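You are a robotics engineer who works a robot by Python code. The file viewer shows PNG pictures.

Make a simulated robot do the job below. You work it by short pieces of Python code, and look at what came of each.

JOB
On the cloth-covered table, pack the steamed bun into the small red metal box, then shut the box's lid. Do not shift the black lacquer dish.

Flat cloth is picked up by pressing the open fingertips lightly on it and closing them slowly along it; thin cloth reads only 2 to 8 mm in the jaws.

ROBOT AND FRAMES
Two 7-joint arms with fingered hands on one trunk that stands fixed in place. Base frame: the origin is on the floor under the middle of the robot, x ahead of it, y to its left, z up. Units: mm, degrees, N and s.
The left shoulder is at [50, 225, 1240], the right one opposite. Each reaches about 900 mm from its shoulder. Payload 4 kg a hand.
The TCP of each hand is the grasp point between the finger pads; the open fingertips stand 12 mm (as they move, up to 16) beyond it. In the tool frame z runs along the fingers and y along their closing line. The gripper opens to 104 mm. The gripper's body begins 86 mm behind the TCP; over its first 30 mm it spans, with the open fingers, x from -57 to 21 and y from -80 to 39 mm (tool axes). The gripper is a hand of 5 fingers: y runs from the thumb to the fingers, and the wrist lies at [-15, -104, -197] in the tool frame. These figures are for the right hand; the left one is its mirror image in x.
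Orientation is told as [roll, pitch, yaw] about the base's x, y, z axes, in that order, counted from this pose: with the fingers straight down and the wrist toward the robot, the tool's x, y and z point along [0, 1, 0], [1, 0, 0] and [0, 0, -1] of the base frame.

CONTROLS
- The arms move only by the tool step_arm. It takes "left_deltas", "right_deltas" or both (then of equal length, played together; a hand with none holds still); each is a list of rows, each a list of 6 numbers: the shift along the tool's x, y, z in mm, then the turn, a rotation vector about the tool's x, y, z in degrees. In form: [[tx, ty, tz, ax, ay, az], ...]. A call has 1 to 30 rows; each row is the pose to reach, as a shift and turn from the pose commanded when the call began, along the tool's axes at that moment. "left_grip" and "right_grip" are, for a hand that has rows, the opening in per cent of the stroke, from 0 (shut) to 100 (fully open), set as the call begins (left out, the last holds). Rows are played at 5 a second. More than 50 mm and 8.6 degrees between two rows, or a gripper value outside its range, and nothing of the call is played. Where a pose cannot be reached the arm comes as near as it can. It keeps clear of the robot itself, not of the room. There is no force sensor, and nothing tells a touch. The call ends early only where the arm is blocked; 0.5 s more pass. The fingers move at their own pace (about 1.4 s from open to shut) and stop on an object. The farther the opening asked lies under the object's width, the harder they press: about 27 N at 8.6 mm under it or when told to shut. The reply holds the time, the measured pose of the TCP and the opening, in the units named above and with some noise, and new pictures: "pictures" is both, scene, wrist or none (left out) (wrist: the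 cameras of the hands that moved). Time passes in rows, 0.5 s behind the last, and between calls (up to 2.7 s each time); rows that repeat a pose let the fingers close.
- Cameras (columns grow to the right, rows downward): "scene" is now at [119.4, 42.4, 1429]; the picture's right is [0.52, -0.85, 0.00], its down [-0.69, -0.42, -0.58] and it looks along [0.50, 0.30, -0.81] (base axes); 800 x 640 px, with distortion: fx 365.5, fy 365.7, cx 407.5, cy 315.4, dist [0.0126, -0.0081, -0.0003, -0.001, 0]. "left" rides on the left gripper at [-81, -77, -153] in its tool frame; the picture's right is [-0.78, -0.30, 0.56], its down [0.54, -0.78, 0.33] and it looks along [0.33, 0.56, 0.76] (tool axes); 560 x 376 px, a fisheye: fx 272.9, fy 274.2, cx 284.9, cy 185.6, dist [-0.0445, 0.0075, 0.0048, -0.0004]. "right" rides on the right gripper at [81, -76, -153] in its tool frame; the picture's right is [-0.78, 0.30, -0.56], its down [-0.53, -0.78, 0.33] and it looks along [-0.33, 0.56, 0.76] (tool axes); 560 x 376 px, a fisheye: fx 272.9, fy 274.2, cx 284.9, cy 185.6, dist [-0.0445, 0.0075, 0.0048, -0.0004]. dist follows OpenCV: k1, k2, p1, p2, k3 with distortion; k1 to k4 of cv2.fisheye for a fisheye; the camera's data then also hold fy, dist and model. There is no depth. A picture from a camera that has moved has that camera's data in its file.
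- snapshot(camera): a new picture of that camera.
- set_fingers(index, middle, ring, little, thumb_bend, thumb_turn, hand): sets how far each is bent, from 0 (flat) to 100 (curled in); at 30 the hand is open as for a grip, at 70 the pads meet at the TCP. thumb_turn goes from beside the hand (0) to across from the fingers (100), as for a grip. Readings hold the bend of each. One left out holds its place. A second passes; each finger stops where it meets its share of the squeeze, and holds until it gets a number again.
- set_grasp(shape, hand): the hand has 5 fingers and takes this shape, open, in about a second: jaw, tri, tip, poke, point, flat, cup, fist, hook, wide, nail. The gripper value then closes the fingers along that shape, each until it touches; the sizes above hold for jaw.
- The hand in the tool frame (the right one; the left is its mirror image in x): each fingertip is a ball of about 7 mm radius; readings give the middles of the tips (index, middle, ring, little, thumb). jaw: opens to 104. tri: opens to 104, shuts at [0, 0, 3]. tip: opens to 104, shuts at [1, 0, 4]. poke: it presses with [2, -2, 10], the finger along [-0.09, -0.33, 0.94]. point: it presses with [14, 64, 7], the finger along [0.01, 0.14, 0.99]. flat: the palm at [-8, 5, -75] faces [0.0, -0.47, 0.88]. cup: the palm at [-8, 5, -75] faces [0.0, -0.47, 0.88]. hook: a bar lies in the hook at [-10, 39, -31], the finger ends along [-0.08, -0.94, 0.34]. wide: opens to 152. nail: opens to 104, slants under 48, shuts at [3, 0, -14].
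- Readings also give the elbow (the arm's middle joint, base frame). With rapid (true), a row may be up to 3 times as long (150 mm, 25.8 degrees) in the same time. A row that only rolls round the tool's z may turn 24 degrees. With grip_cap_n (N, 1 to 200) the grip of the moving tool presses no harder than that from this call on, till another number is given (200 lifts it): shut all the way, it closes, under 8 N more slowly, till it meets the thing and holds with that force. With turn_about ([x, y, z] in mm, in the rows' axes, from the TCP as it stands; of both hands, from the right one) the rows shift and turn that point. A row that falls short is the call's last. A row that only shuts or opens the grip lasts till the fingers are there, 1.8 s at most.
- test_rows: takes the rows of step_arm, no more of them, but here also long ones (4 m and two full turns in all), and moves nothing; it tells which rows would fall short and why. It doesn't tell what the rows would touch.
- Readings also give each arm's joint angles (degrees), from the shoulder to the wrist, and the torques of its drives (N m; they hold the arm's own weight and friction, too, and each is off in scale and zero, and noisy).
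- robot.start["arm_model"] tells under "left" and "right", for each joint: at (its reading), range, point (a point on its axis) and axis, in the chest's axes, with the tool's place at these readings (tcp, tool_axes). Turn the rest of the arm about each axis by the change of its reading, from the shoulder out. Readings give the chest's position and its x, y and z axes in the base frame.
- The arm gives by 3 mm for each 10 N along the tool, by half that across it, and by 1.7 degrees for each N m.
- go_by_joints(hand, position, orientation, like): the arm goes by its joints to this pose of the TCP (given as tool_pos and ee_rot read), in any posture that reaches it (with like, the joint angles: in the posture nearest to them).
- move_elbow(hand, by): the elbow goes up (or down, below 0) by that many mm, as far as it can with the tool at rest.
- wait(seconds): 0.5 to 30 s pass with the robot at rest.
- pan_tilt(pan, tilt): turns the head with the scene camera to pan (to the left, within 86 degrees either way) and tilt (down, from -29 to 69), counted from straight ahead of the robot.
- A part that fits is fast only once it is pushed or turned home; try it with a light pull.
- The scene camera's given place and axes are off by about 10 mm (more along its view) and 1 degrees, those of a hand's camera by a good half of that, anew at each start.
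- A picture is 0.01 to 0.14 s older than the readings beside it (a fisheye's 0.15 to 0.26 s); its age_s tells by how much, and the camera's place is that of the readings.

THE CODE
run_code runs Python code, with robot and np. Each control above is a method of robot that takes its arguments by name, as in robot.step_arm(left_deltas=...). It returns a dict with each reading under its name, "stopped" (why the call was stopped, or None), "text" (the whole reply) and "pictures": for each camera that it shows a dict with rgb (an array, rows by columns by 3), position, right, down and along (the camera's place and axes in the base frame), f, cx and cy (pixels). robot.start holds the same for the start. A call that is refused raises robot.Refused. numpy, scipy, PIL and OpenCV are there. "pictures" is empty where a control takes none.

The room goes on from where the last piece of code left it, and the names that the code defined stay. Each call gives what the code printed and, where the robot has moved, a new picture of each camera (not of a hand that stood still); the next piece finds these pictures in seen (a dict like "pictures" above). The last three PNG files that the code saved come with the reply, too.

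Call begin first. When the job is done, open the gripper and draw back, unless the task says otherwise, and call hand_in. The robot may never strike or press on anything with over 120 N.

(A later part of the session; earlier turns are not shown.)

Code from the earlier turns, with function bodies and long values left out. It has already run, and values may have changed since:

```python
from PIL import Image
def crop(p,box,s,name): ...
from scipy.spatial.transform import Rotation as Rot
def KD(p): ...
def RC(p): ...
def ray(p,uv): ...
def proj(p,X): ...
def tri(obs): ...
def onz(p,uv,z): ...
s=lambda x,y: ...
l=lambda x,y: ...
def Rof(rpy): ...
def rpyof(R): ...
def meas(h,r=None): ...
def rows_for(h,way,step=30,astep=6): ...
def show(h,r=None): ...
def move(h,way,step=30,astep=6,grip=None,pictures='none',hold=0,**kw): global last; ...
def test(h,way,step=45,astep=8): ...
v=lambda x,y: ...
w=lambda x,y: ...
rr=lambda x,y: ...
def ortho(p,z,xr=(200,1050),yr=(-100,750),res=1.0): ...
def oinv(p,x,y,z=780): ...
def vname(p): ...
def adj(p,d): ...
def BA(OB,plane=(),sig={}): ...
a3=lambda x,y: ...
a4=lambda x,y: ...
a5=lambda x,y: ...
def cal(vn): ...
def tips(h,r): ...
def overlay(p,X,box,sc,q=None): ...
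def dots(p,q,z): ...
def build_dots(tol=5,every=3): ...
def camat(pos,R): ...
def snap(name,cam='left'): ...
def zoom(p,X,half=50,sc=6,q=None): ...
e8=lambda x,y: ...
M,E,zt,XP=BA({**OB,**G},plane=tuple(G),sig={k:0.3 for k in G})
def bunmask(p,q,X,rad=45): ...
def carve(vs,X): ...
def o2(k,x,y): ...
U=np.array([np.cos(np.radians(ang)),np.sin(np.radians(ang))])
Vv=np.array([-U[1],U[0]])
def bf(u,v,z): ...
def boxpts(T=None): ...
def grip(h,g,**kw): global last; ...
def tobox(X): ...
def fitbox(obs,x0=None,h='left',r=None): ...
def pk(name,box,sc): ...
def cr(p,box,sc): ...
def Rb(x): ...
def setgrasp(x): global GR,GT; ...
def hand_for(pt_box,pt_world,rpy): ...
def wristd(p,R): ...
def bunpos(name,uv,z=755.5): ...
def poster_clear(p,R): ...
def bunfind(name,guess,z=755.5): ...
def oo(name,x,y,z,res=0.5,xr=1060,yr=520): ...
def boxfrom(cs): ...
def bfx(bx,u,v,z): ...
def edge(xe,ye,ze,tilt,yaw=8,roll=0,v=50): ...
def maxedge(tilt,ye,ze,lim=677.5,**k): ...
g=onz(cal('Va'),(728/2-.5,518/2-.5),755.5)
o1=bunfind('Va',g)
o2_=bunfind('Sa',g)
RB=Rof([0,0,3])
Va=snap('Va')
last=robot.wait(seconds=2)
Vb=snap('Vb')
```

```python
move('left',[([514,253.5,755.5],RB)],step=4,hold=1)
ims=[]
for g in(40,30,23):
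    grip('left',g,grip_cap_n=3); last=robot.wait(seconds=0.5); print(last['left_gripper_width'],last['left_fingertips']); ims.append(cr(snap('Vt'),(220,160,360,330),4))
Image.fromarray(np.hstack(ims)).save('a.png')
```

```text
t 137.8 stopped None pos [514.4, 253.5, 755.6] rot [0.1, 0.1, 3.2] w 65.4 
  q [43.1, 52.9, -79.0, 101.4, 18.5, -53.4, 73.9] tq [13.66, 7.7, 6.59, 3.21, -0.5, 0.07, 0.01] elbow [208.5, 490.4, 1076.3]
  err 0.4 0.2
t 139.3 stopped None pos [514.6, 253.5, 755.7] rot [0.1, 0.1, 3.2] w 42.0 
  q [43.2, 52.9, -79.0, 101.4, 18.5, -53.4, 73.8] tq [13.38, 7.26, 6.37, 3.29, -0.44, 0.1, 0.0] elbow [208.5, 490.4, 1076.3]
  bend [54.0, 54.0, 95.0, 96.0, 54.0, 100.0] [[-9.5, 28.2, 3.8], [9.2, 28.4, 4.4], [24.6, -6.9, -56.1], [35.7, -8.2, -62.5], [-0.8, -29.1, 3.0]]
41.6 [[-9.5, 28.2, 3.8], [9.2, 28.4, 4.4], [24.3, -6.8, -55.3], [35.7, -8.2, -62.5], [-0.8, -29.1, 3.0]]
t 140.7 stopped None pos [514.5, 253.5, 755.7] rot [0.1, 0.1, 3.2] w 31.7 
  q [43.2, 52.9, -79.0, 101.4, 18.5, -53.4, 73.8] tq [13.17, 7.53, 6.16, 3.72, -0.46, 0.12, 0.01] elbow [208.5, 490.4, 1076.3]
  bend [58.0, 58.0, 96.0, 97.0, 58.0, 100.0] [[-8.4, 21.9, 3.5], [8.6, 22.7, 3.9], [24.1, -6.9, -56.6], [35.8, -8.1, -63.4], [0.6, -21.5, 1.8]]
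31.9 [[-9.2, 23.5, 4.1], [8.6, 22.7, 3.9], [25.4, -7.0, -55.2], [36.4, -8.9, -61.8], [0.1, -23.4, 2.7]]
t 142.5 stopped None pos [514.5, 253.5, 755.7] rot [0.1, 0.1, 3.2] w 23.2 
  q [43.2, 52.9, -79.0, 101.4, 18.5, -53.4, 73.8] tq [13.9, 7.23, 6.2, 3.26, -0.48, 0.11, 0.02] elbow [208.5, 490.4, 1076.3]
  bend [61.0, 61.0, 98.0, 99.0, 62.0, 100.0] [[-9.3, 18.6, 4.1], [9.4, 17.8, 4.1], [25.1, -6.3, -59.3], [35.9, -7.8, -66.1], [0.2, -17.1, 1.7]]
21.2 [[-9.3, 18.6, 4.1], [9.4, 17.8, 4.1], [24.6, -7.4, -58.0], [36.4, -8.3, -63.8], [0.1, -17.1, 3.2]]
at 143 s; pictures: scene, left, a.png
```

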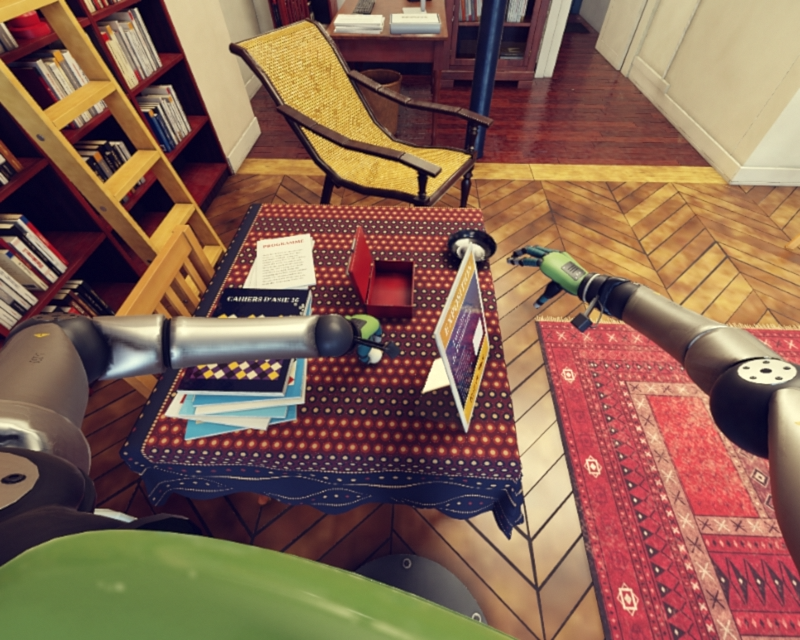

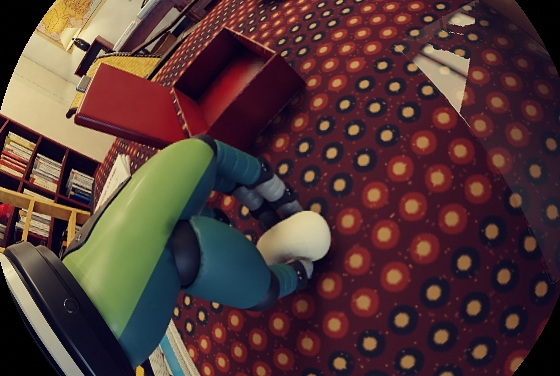

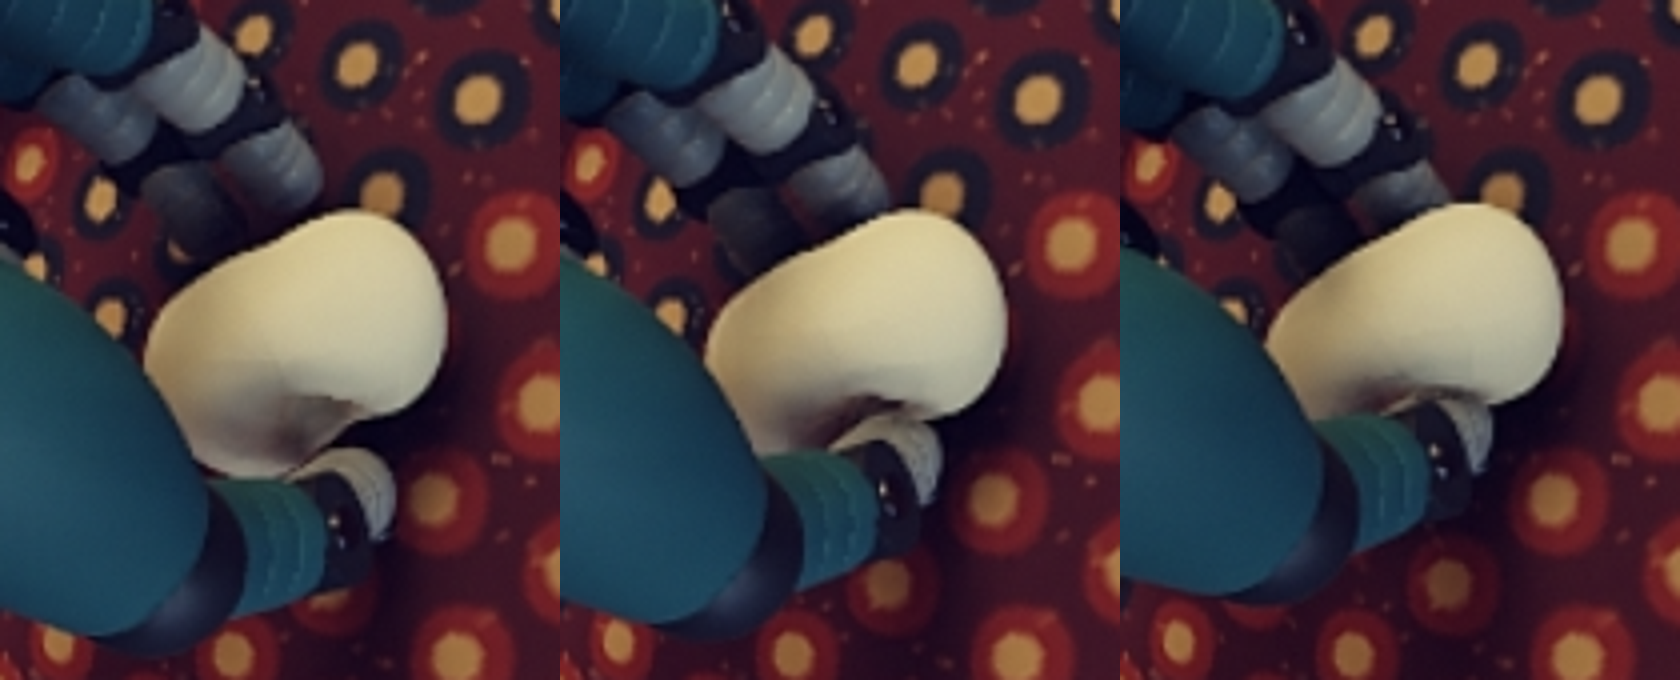

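```python
grip('left',15,grip_cap_n=3); last=robot.wait(seconds=0.5); print(last['left_gripper_width']); Va=snap('Va')
move('left',[([514,253.5,768],RB)],step=3,hold=2); Vb=snap('Vb'); print(last['left_fingertips'])
Image.fromarray(np.hstack([cr(Va,(220,160,380,330),5),cr(Vb,(220,160,380,330),5)])).save('a.png')
```

```text
t 143.7 stopped None pos [514.5, 253.6, 755.7] rot [0.1, 0.1, 3.2] w 19.9 
  q [43.2, 52.9, -79.0, 101.4, 18.5, -53.4, 73.8] tq [13.47, 7.27, 6.5, 3.56, -0.44, 0.17, -0.03] elbow [208.5, 490.4, 1076.3]
  bend [62.0, 63.0, 98.0, 99.0, 63.0, 100.0] [[-8.4, 18.0, 3.2], [9.0, 17.0, 4.0], [25.5, -5.6, -60.1], [36.5, -8.0, -66.3], [-0.7, -15.7, 2.6]]
19.9
t 145.7 stopped None pos [514.6, 252.3, 767.2] rot [0.1, 0.1, 3.2] w 19.9 
  q [44.0, 53.7, -78.5, 103.1, 19.8, -54.6, 73.1] tq [13.68, 7.05, 6.0, 3.15, -0.41, 0.13, -0.03] elbow [209.1, 497.3, 1080.7]
  err 1.6 0.2
[[-8.4, 18.0, 3.2], [9.0, 15.6, 4.1], [25.5, -5.6, -60.1], [36.3, -6.7, -65.9], [-0.7, -15.7, 2.6]]
at 146 s; pictures: scene, left, a.png
```

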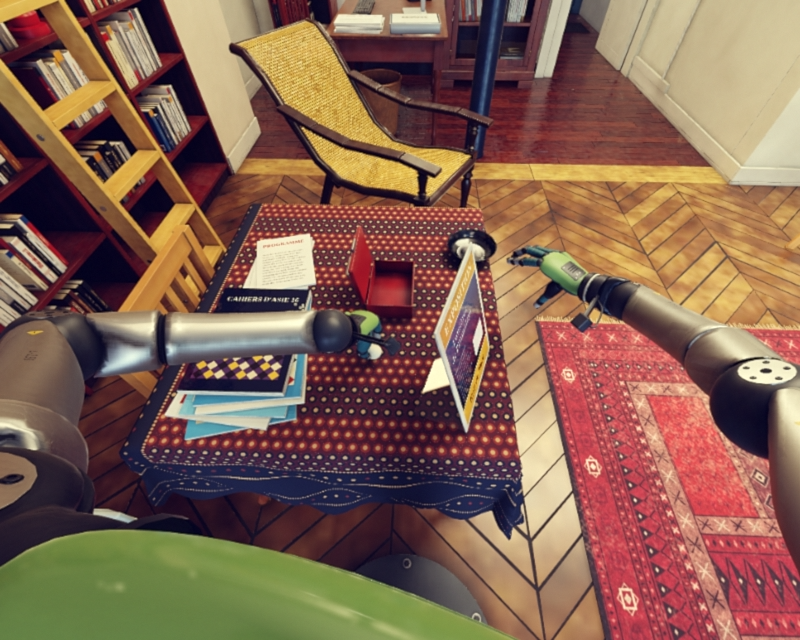

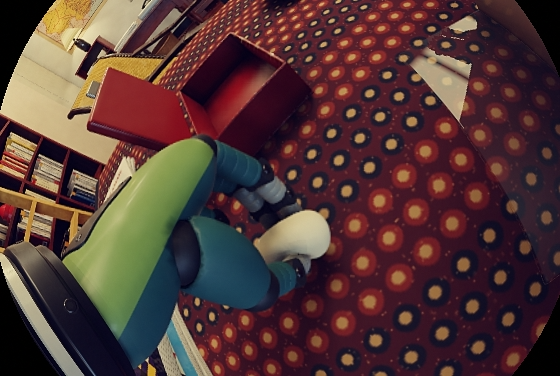

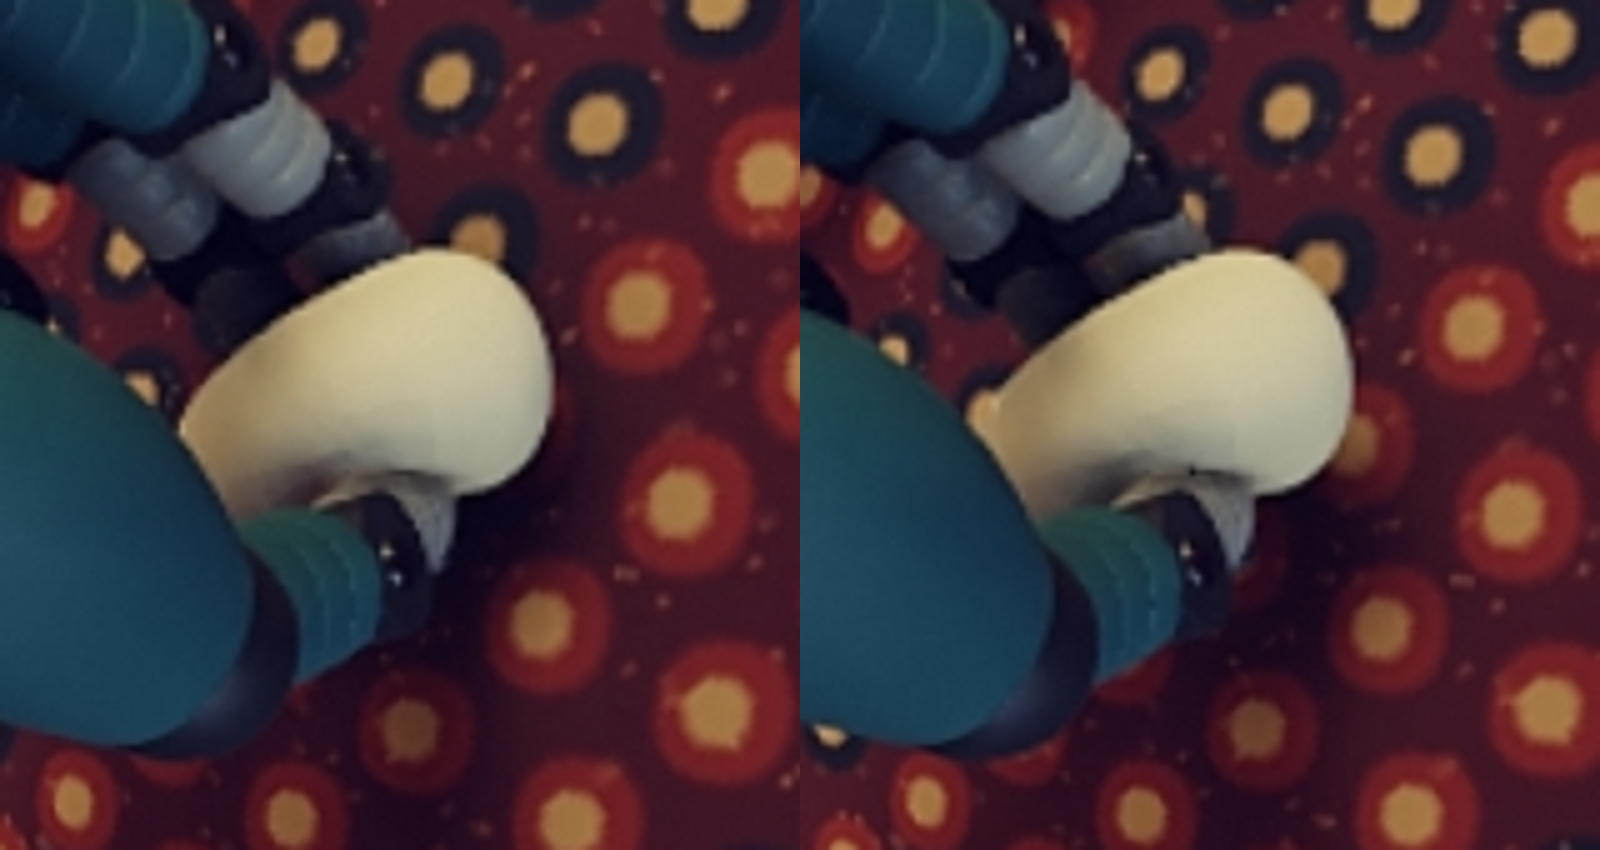

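```python
RP=Rof([0,0,16])
way=[([514,253.5,820],RB),(bf(0,47,822),Rof([0,0,12])),(bf(79,47,820),RP)]
t=test('left',way+[(bf(79,47,759),RP)],step=15); print(t.split('\n')[0])
move('left',way,step=14,astep=3,hold=1); Va=snap('Va'); Ra=snap('Ra','right')
overlay(Va,boxpts(),(200,100,460,370),4,cal('Va')).save('a.png'); Image.fromarray(cr(Ra,(70,10,270,180),5)).save('b.png')
```

```text
every row is in reach
t 150.0 stopped None pos [715.2, 265.4, 820.4] rot [-0.1, -0.1, 15.8] w 19.9 
  q [60.4, 31.7, -74.1, 62.1, 36.4, -54.4, 58.2] tq [21.54, 3.7, 6.19, 2.68, -0.49, 0.26, 0.07] elbow [321.0, 394.0, 1092.5]
  err 1.9 0.2
at 150 s; pictures: scene, left, a.png, b.png
```

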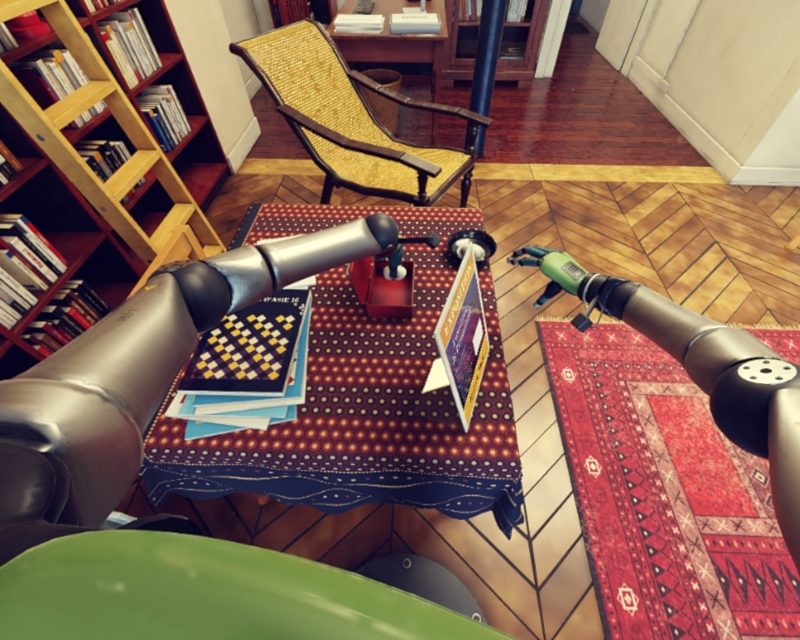

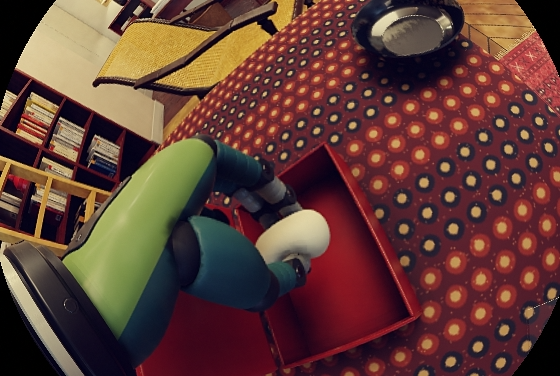

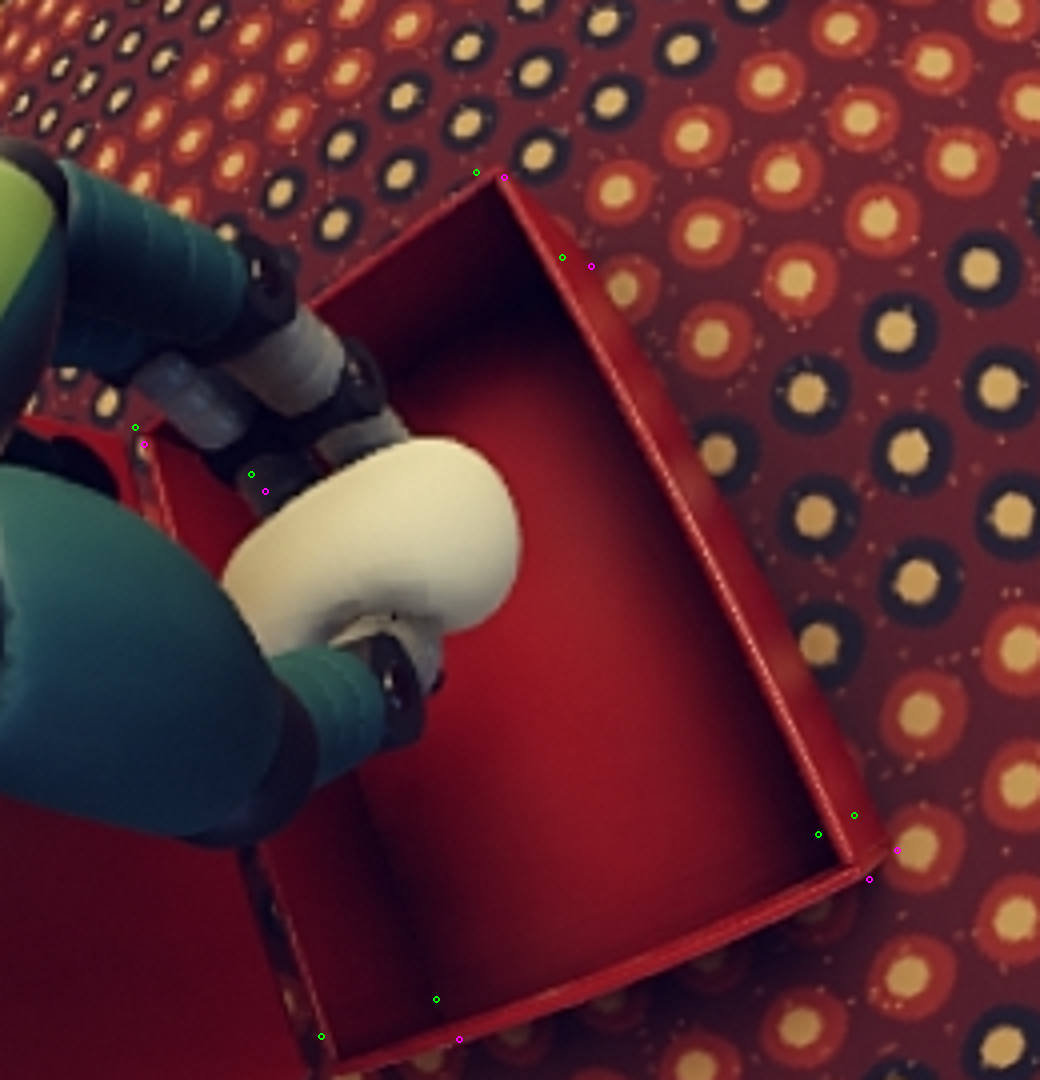

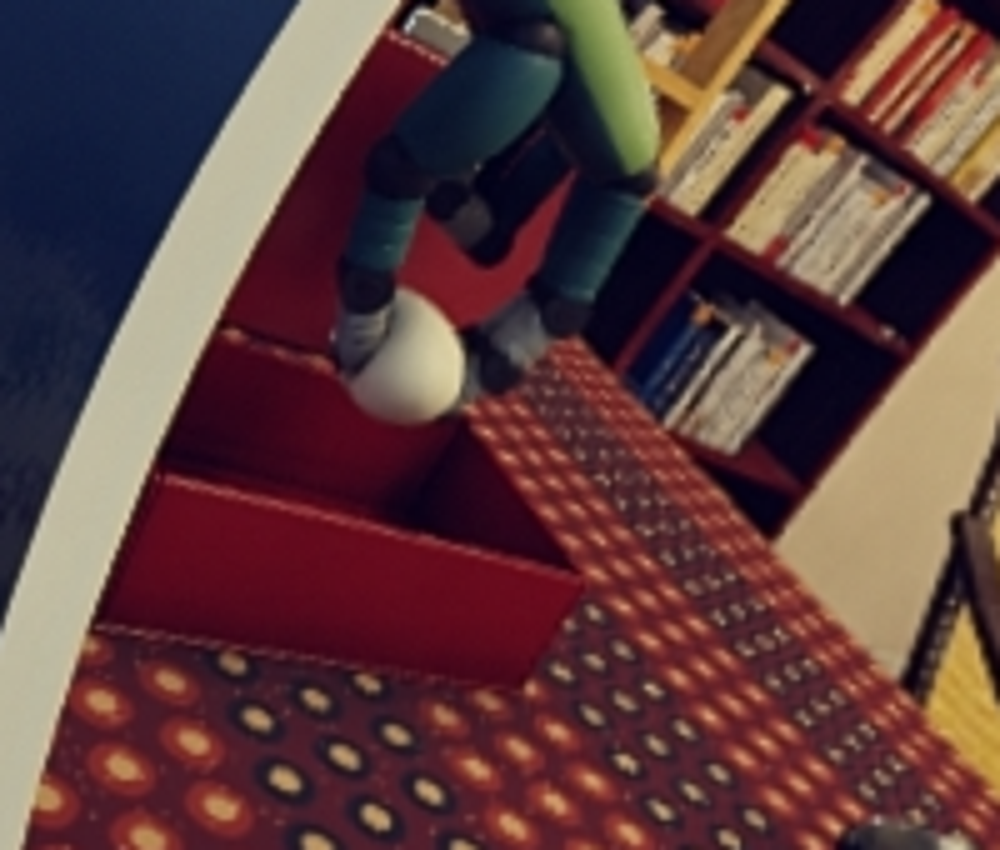

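```python
move('left',[(bf(79,47,772),RP)],step=10)
move('left',[(bf(79,47,759),RP)],step=4,hold=2)
grip('left',35,grip_cap_n=20); grip('left',58); Va=snap('Va')
move('left',[(bf(79,47,800),RP)],step=8)
move('left',[(bf(70,44,880),RP)],step=20,hold=1); Vb=snap('Vb'); Ra=snap('Ra','right')
Image.fromarray(np.hstack([cr(Va,(200,100,440,370),3),cr(Vb,(220,100,460,370),3)])).save('a.png'); Image.fromarray(cr(Ra,(70,10,270,180),5)).save('b.png')
```

```text
t 151.4 stopped None pos [714.5, 266.7, 772.7] rot [-0.1, -0.1, 15.8] w 19.9 
  q [58.0, 28.4, -76.0, 54.7, 35.0, -48.1, 59.0] tq [21.6, 3.94, 5.81, 2.67, -0.47, 0.25, 0.08] elbow [320.5, 373.6, 1076.9]
  err 0.8 0.2
t 152.7 stopped None pos [714.3, 265.6, 759.5] rot [-0.1, -0.1, 15.8] w 19.9 
  q [57.2, 27.1, -75.9, 52.2, 34.5, -46.5, 58.9] tq [22.19, 3.22, 5.47, 2.83, -0.39, 0.22, 0.05] elbow [320.8, 367.9, 1070.0]
  err 1.6 0.2
t 153.8 stopped None pos [714.4, 265.6, 759.8] rot [-0.1, -0.1, 15.8] w 34.6 
  q [57.2, 27.1, -75.9, 52.2, 34.5, -46.5, 58.9] tq [21.71, 3.73, 5.14, 2.45, -0.38, 0.31, 0.0] elbow [320.8, 367.9, 1070.0]
  bend [56.0, 56.0, 95.0, 96.0, 58.0, 100.0] [[-9.5, 24.7, 4.2], [9.4, 24.9, 4.2], [24.5, -7.4, -55.1], [35.9, -8.4, -61.7], [0.3, -25.9, 3.1]]
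t 154.6 stopped None pos [714.4, 265.6, 759.7] rot [-0.1, -0.1, 15.8] w 59.5 
  q [57.2, 27.1, -75.9, 52.2, 34.5, -46.5, 58.9] tq [21.63, 3.16, 5.31, 2.58, -0.42, 0.3, 0.04] elbow [320.8, 367.9, 1070.0]
  bend [47.0, 47.0, 95.0, 96.0, 47.0, 100.0] [[-9.3, 37.1, 4.1], [8.6, 37.8, 3.6], [24.5, -7.4, -55.1], [35.9, -8.4, -61.7], [0.3, -38.1, 3.0]]
t 156.0 stopped None pos [716.5, 267.5, 800.3] rot [-0.1, -0.2, 15.8] w 59.7 
  q [59.2, 30.3, -74.5, 59.0, 35.5, -51.9, 58.4] tq [21.66, 3.4, 5.54, 2.45, -0.29, 0.26, -0.04] elbow [319.9, 378.9, 1085.8]
  err 2.1 0.3
t 157.5 stopped None pos [707.8, 262.3, 879.4] rot [-0.1, -0.1, 15.8] w 59.7 
  q [64.1, 35.5, -73.1, 71.1, 38.6, -62.1, 58.7] tq [22.09, 2.77, 6.63, 2.33, -0.39, 0.25, 0.01] elbow [317.6, 412.8, 1115.7]
  err 1.4 0.2
at 158 s; pictures: scene, left, a.png, b.png
```

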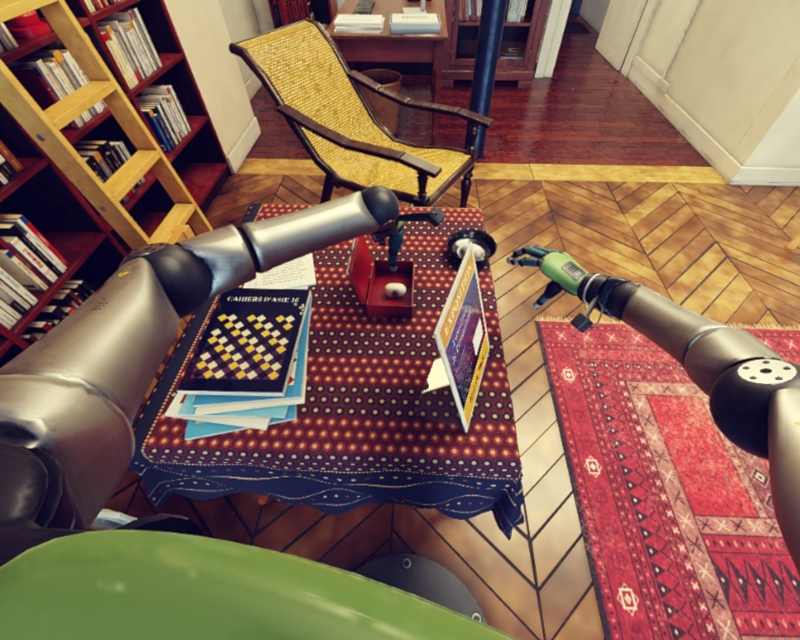

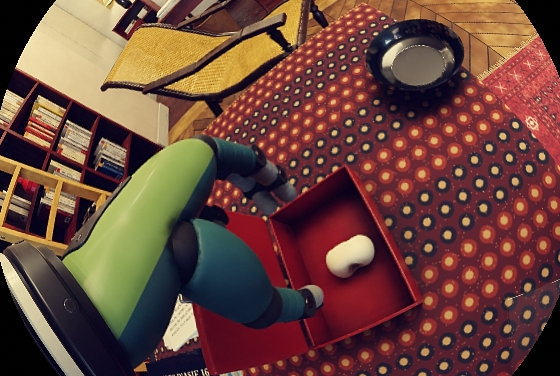

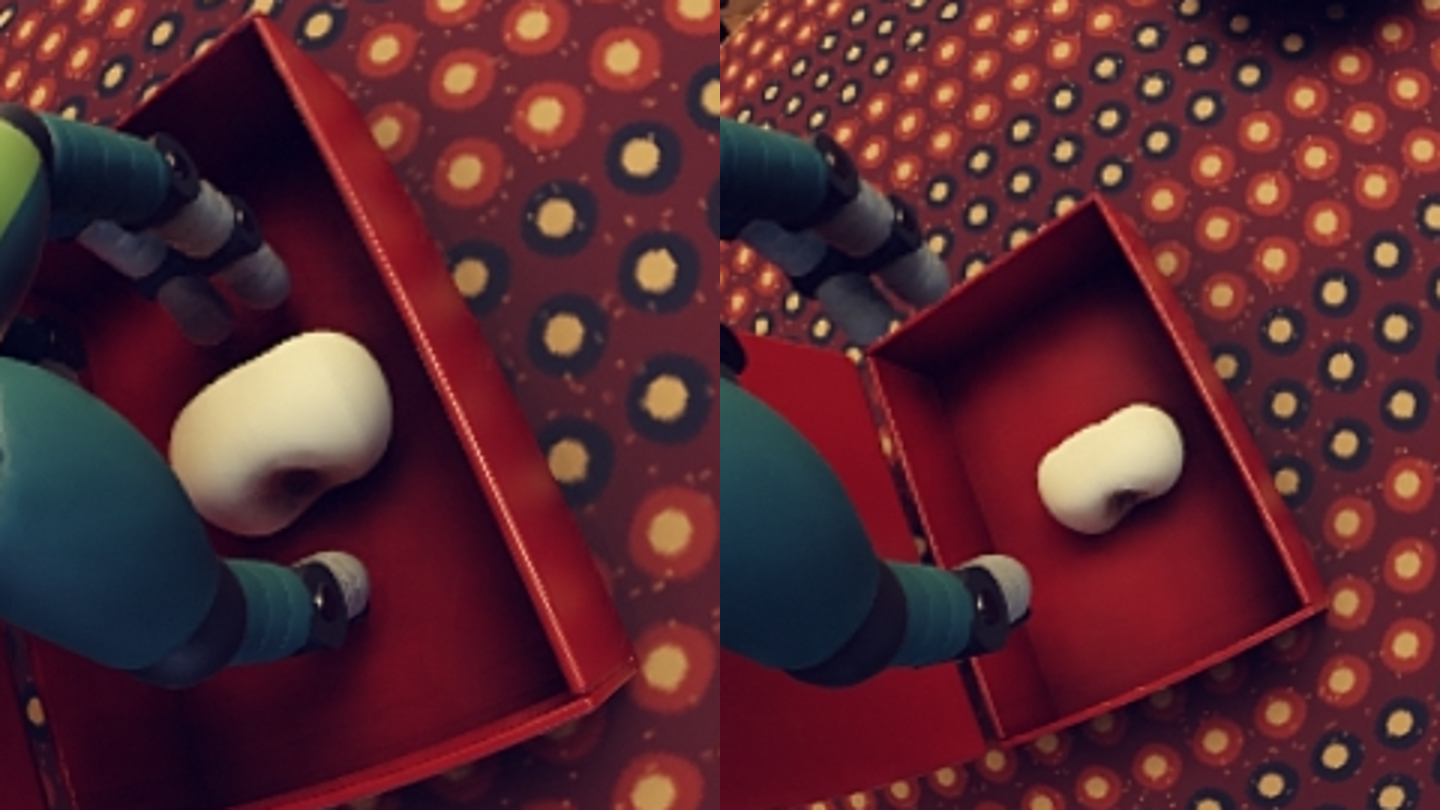

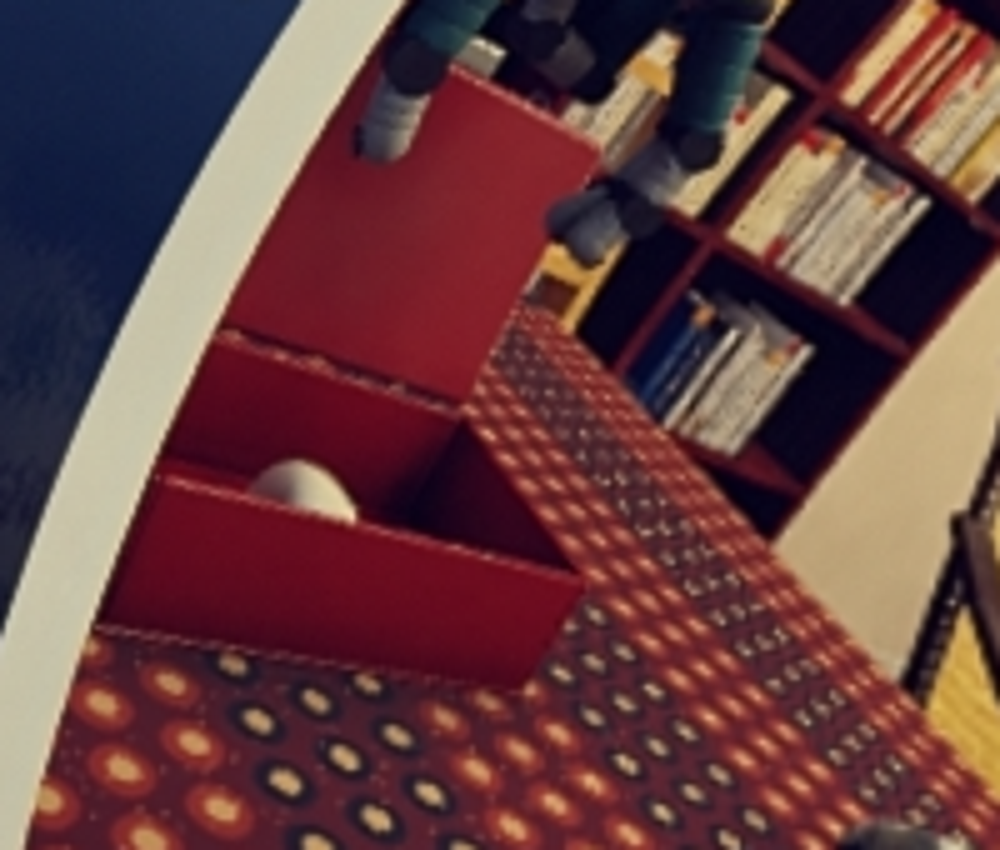

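```python
o,d=ray(cal('Ra'),(70+305/5-.5,10+461/5-.5)); c=bf(79,47,0); tt=((c[:2]-o[:2])@d[:2])/(d[:2]@d[:2]); print('bun top about',o+d*tt)
way=[(bf(65,44,945),RP),([660,470,955],Rof([0,-5,10]))]
t=test('left',way,step=25); print(t.split('\n')[0])
move('left',way,step=25,hold=2,grip=100); H1=snap('H1')
way=[([650,540,920],Rof([-15,-5,0]))]
t=test('left',way,step=25); print(t.split('\n')[0])
move('left',way,step=25,hold=2); H2=snap('H2')
c=bf(78,150,835)
Image.fromarray(zoom(H1,c,100,5)).save('a.png'); Image.fromarray(zoom(H2,c,100,5)).save('b.png')
```

```text
bun top about [706.4 269.1 778.6]
every row is in reach
t 160.5 stopped None pos [659.4, 469.6, 953.7] rot [-0.1, -4.8, 10.1] w 97.9 
  q [64.6, 62.2, -69.1, 78.4, 57.4, -48.8, 33.4] tq [17.31, 8.04, 7.76, 1.45, -0.37, 0.48, 0.09] elbow [214.5, 527.2, 1168.5]
  err 1.5 0.2
every row is in reach
t 163.3 stopped None pos [650.9, 540.1, 918.7] rot [-15.0, -5.0, -0.1] w 97.9 
  q [56.9, 59.6, -57.4, 51.0, 104.2, -46.0, -21.4] tq [17.13, 10.74, 6.04, 2.23, 0.41, 0.53, 0.02] elbow [216.7, 519.9, 1145.7]
  err 1.6 0.1
box (347, 111, 547, 311) sc 5
box (362, 70, 562, 270) sc 5
at 164 s; pictures: scene, left, a.png, b.png
```

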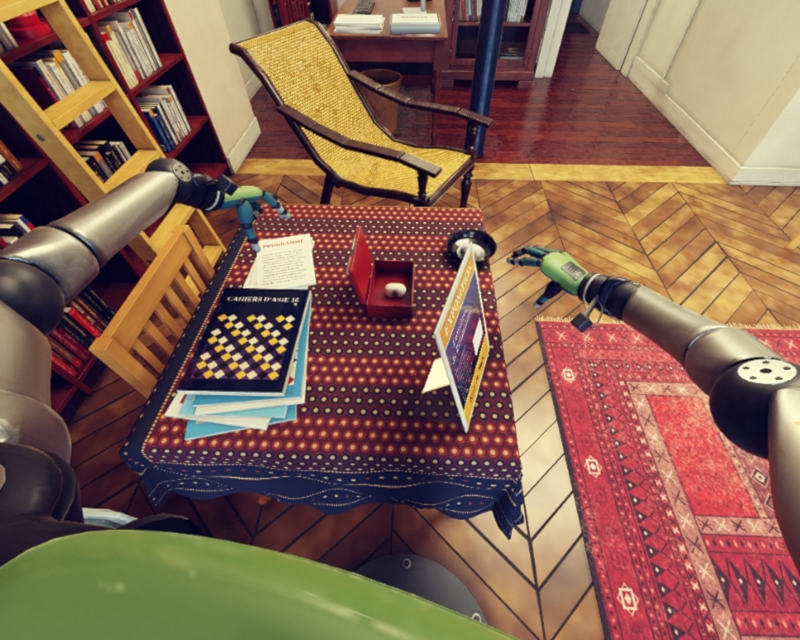

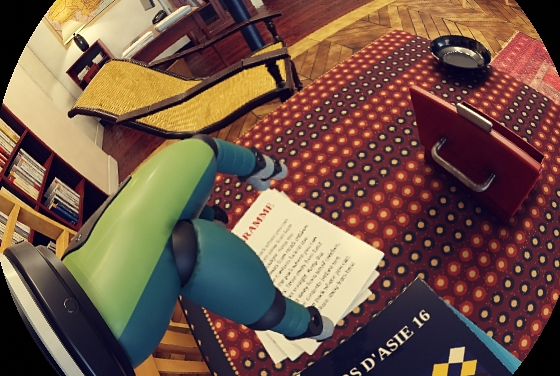

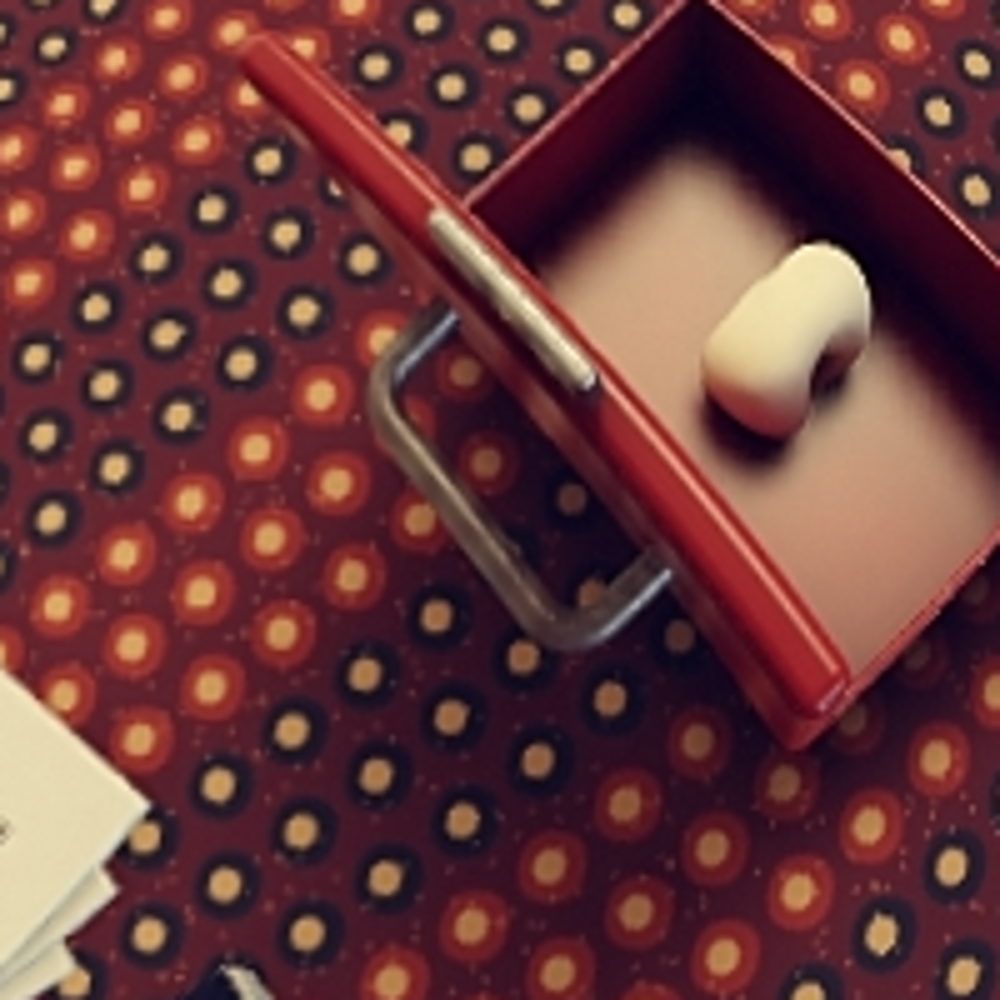

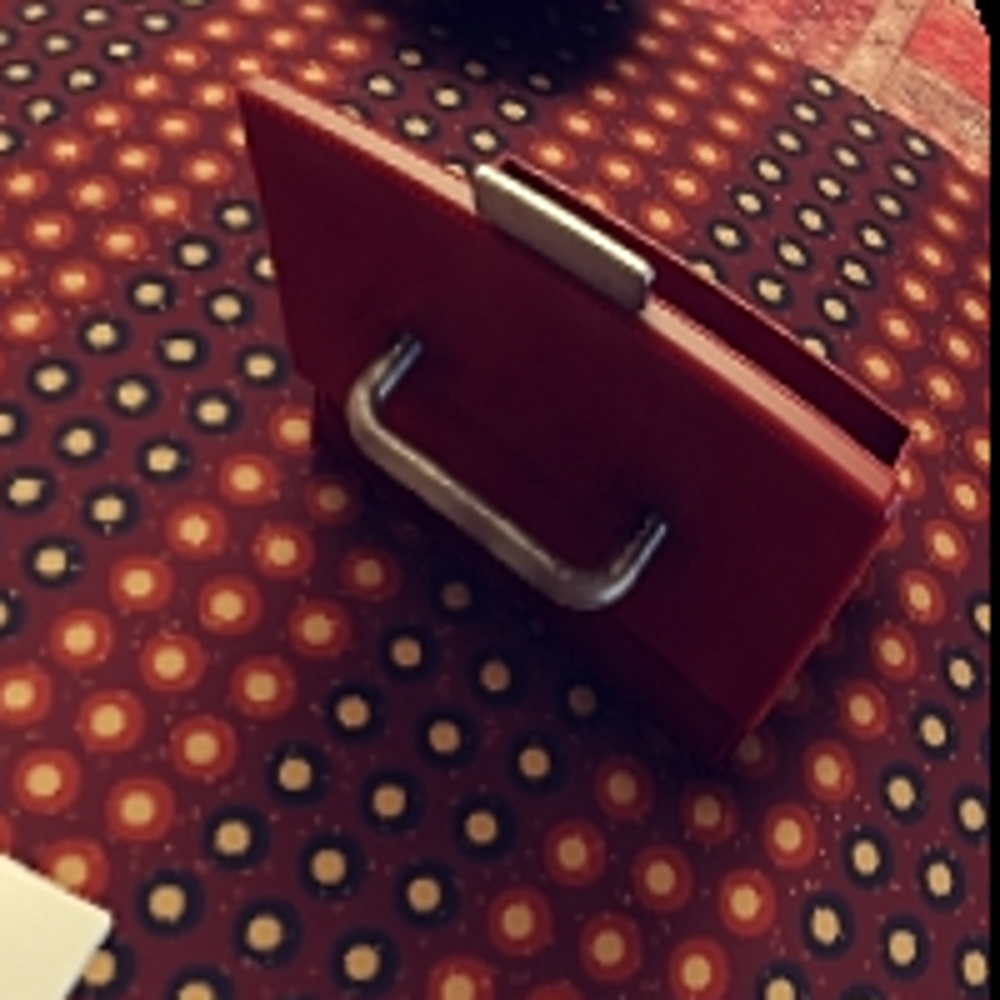

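```python
h1=lambda x,y:(cal('H1'),(347+x/5-.5,111+y/5-.5)); h2=lambda x,y:(cal('H2'),(362+x/5-.5,70+y/5-.5))
HP={'far root':[h1(455,312),h2(410,345)],'near root':[h1(668,562),h2(655,525)],'far corner':[h1(383,392),h2(363,415)],'near corner':[h1(570,632),h2(590,592)],
'tab far':[h1(438,212),h2(482,170)],'tab near':[h1(592,375),h2(650,270)],'lid far top outer':[h1(242,66),h2(240,92)],'lid near top outer':[h1(810,715),h2(888,505)],'lid near bottom outer':[h1(795,748),h2(728,762)]}
for k,o in HP.items():
    X,e=tri(o); print(k,np.array(tobox(X)),e)
move('left',[([660,470,960],Rof([0,0,10])),(bf(75,60,960),Rof([0,0,17]))],step=25,hold=1)
last=robot.set_grasp(shape='poke',hand='left'); last=robot.wait(seconds=0.8); print(last['left_fingertips'],last['left_bend'])
Ra=snap('Ra','right'); Va=snap('Va'); Sa=snap('Sa','scene')
Image.fromarray(cr(Va,(130,100,400,370),3)).save('a.png'); Image.fromarray(cr(Ra,(120,0,280,110),6)).save('b.png')
```

```text
far root [115.7 132.5 100.1] [1.1 1.1]
near root [ 46.2 132.1  99.1] [0.7 0.7]
far corner [113.3 155.   98.6] [0.8 0.8]
near corner [ 49.3 155.2  97.5] [0.7 0.7]
tab far [100.2 138.1 165.4] [0.3 0.3]
tab near [ 62.5 138.2 166.1] [0.5 0.5]
lid far top outer [157.5 140.6 154.4] [1.1 1.1]
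lid near top outer [  3.9 142.1 157.8] [1.1 1.1]
lid near bottom outer [  2.4 116.5  22.8] [0.2 0.2]
t 168.9 stopped None pos [708.5, 278.4, 960.5] rot [-0.1, 0.1, 17.1] w 97.9 
  q [73.0, 39.6, -75.8, 75.8, 46.0, -68.0, 57.8] tq [21.15, 3.07, 6.72, 2.31, -0.41, 0.39, -0.05] elbow [321.6, 435.7, 1160.6]
  err 1.7 0.2
[[-1.1, 1.3, 2.9], [9.4, -4.0, -47.0], [24.7, -7.1, -56.5], [38.1, -8.9, -61.7], [-5.7, -3.6, -41.2]] [71.0, 93.0, 95.0, 96.0, 100.0, 100.0]
at 172 s; pictures: scene, left, a.png, b.png
```

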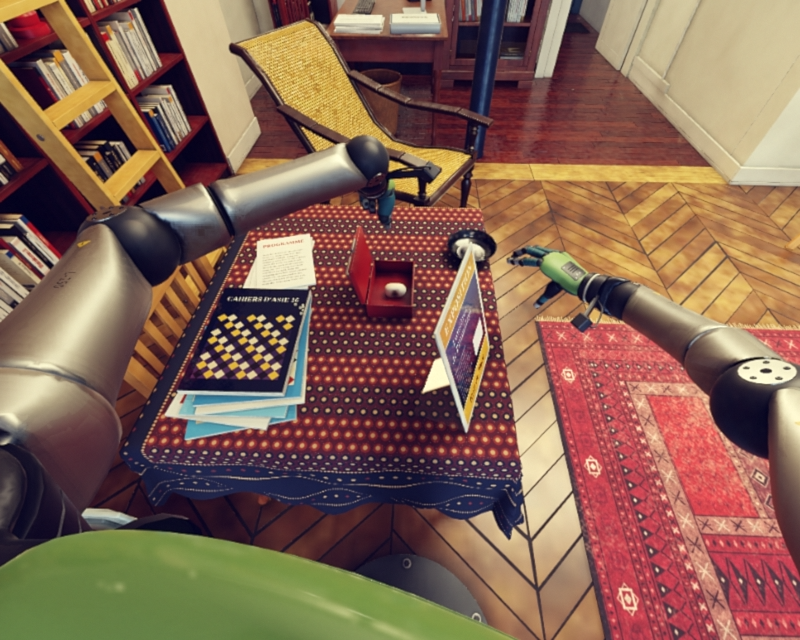

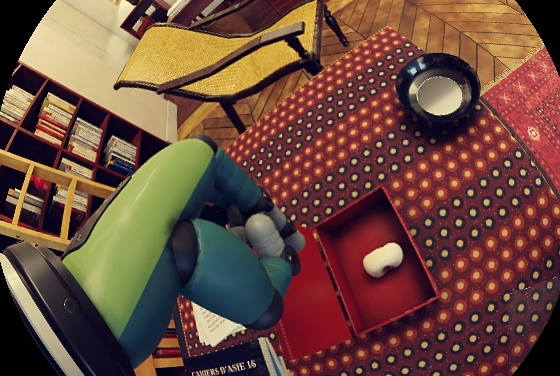

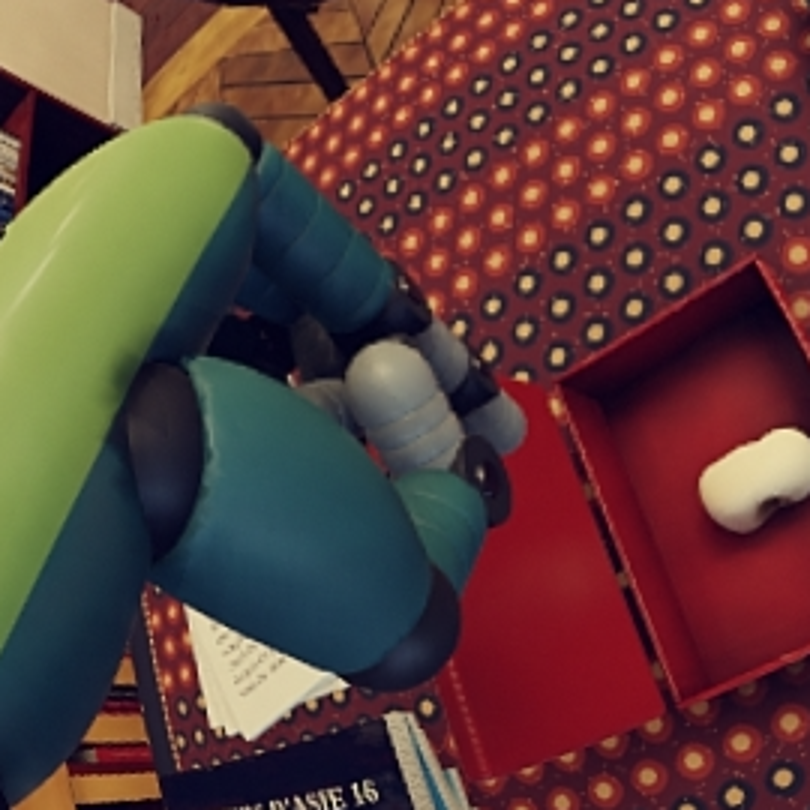

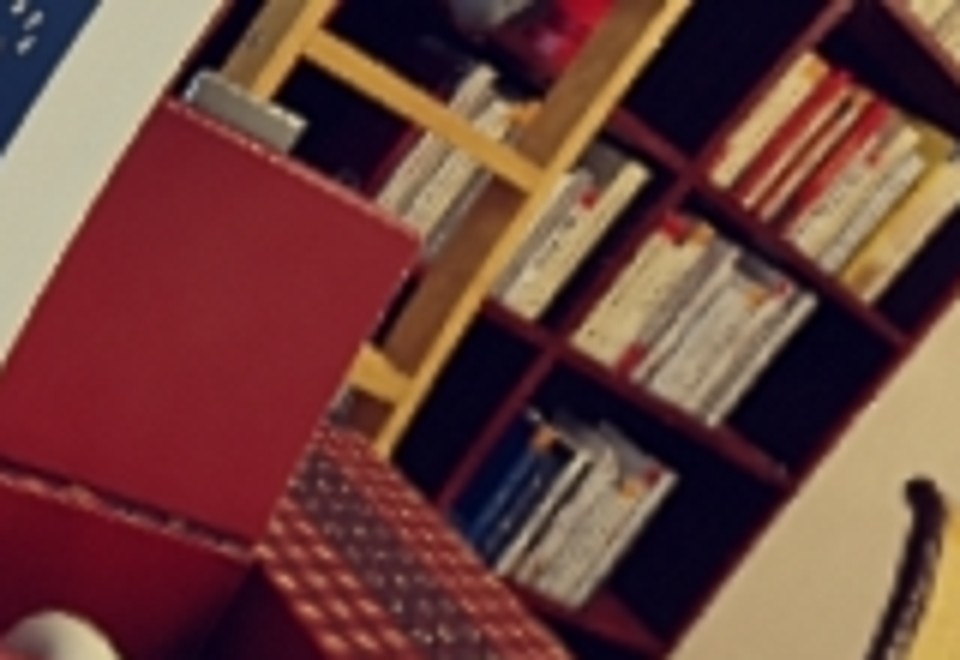

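```python
def bar_vh(obs):
    A=[];b=[]
    for q,uv in obs:
        o,d=ray(q,uv); o2=np.array(tobox(o))[1:]; d2=np.array([d[:2]@Vv,d[2]]); n=np.array([-d2[1],d2[0]]); A.append(n); b.append(n@o2)
    return np.linalg.solve(A,b)
print('bar',bar_vh([h1(470,520),h2(480,512)]))
last=robot.set_fingers(index=38,hand='left'); last=robot.wait(seconds=0.5); print(last['left_fingertips'],last['left_bend'])
TIP=np.array(last['left_fingertips'][0],float)
HG=np.array([108.,48.])
def lidpt(th,r_,n): t=np.radians(th); return HG+r_*np.array([-np.cos(t),np.sin(t)])+n*np.array([np.sin(t),np.cos(t)])
def Rlean(lean,yaw=13):  # lean<0: wrist to the left
    return Rot.from_rotvec(np.radians(lean)*np.array([*U,0])).as_matrix()@Rof([0,0,yaw])
def tip_at(vh,lean,u=70,yaw=13):
    R=Rlean(lean,yaw); return bf(u,vh[0],zt+vh[1])-R@TIP,R
k=tip_at(lidpt(103.8,140,24),-30); print(k[0],k[1]@[0,0,-1])
way=[(bf(30,150,965),Rlean(-15)),k]
t=test('left',way,step=20); print(t)
if t.startswith('every'):
    move('left',way,step=20,astep=4,hold=2); Va=snap('Va'); Ra=snap('Ra','right'); Sa=snap('Sa','scene')
    print('tip in box',tobox(tips('left',last)[0]))
    crop(Va,(160,60,460,360),4,'a.png')
```

```text
bar [157.9  99.8]
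[[-5.4, 16.8, 7.2], [9.4, -4.0, -47.0], [24.7, -7.1, -56.5], [38.1, -8.9, -61.7], [-5.7, -3.6, -41.2]] [57.0, 93.0, 95.0, 96.0, 100.0, 100.0]
[652.9 381.1 919.7] [-0.1  0.5  0.9]
every row is in reach
left fingertips at the last pose, as now bent (base frame): [[672.0, 377.0, 917.0], [641.0, 410.0, 956.0], [634.0, 427.0, 955.0], [629.0, 440.0, 954.0], [646.0, 394.0, 958.0]]
t 176.3 stopped None pos [652.6, 380.0, 918.2] rot [-29.9, -2.1, 13.4] w 46.9 
  q [55.9, 62.3, -67.4, 78.8, 82.9, -31.4, 33.8] tq [16.58, 9.86, 7.01, 1.77, 0.01, 0.62, -0.02] elbow [200.6, 526.7, 1148.7]
  err 1.9 0.2
tip in box [np.float64(87.25248829744248), np.float64(162.36769120310603), np.float64(176.42549292909177)]
at 176 s; pictures: scene, left, a.png
```

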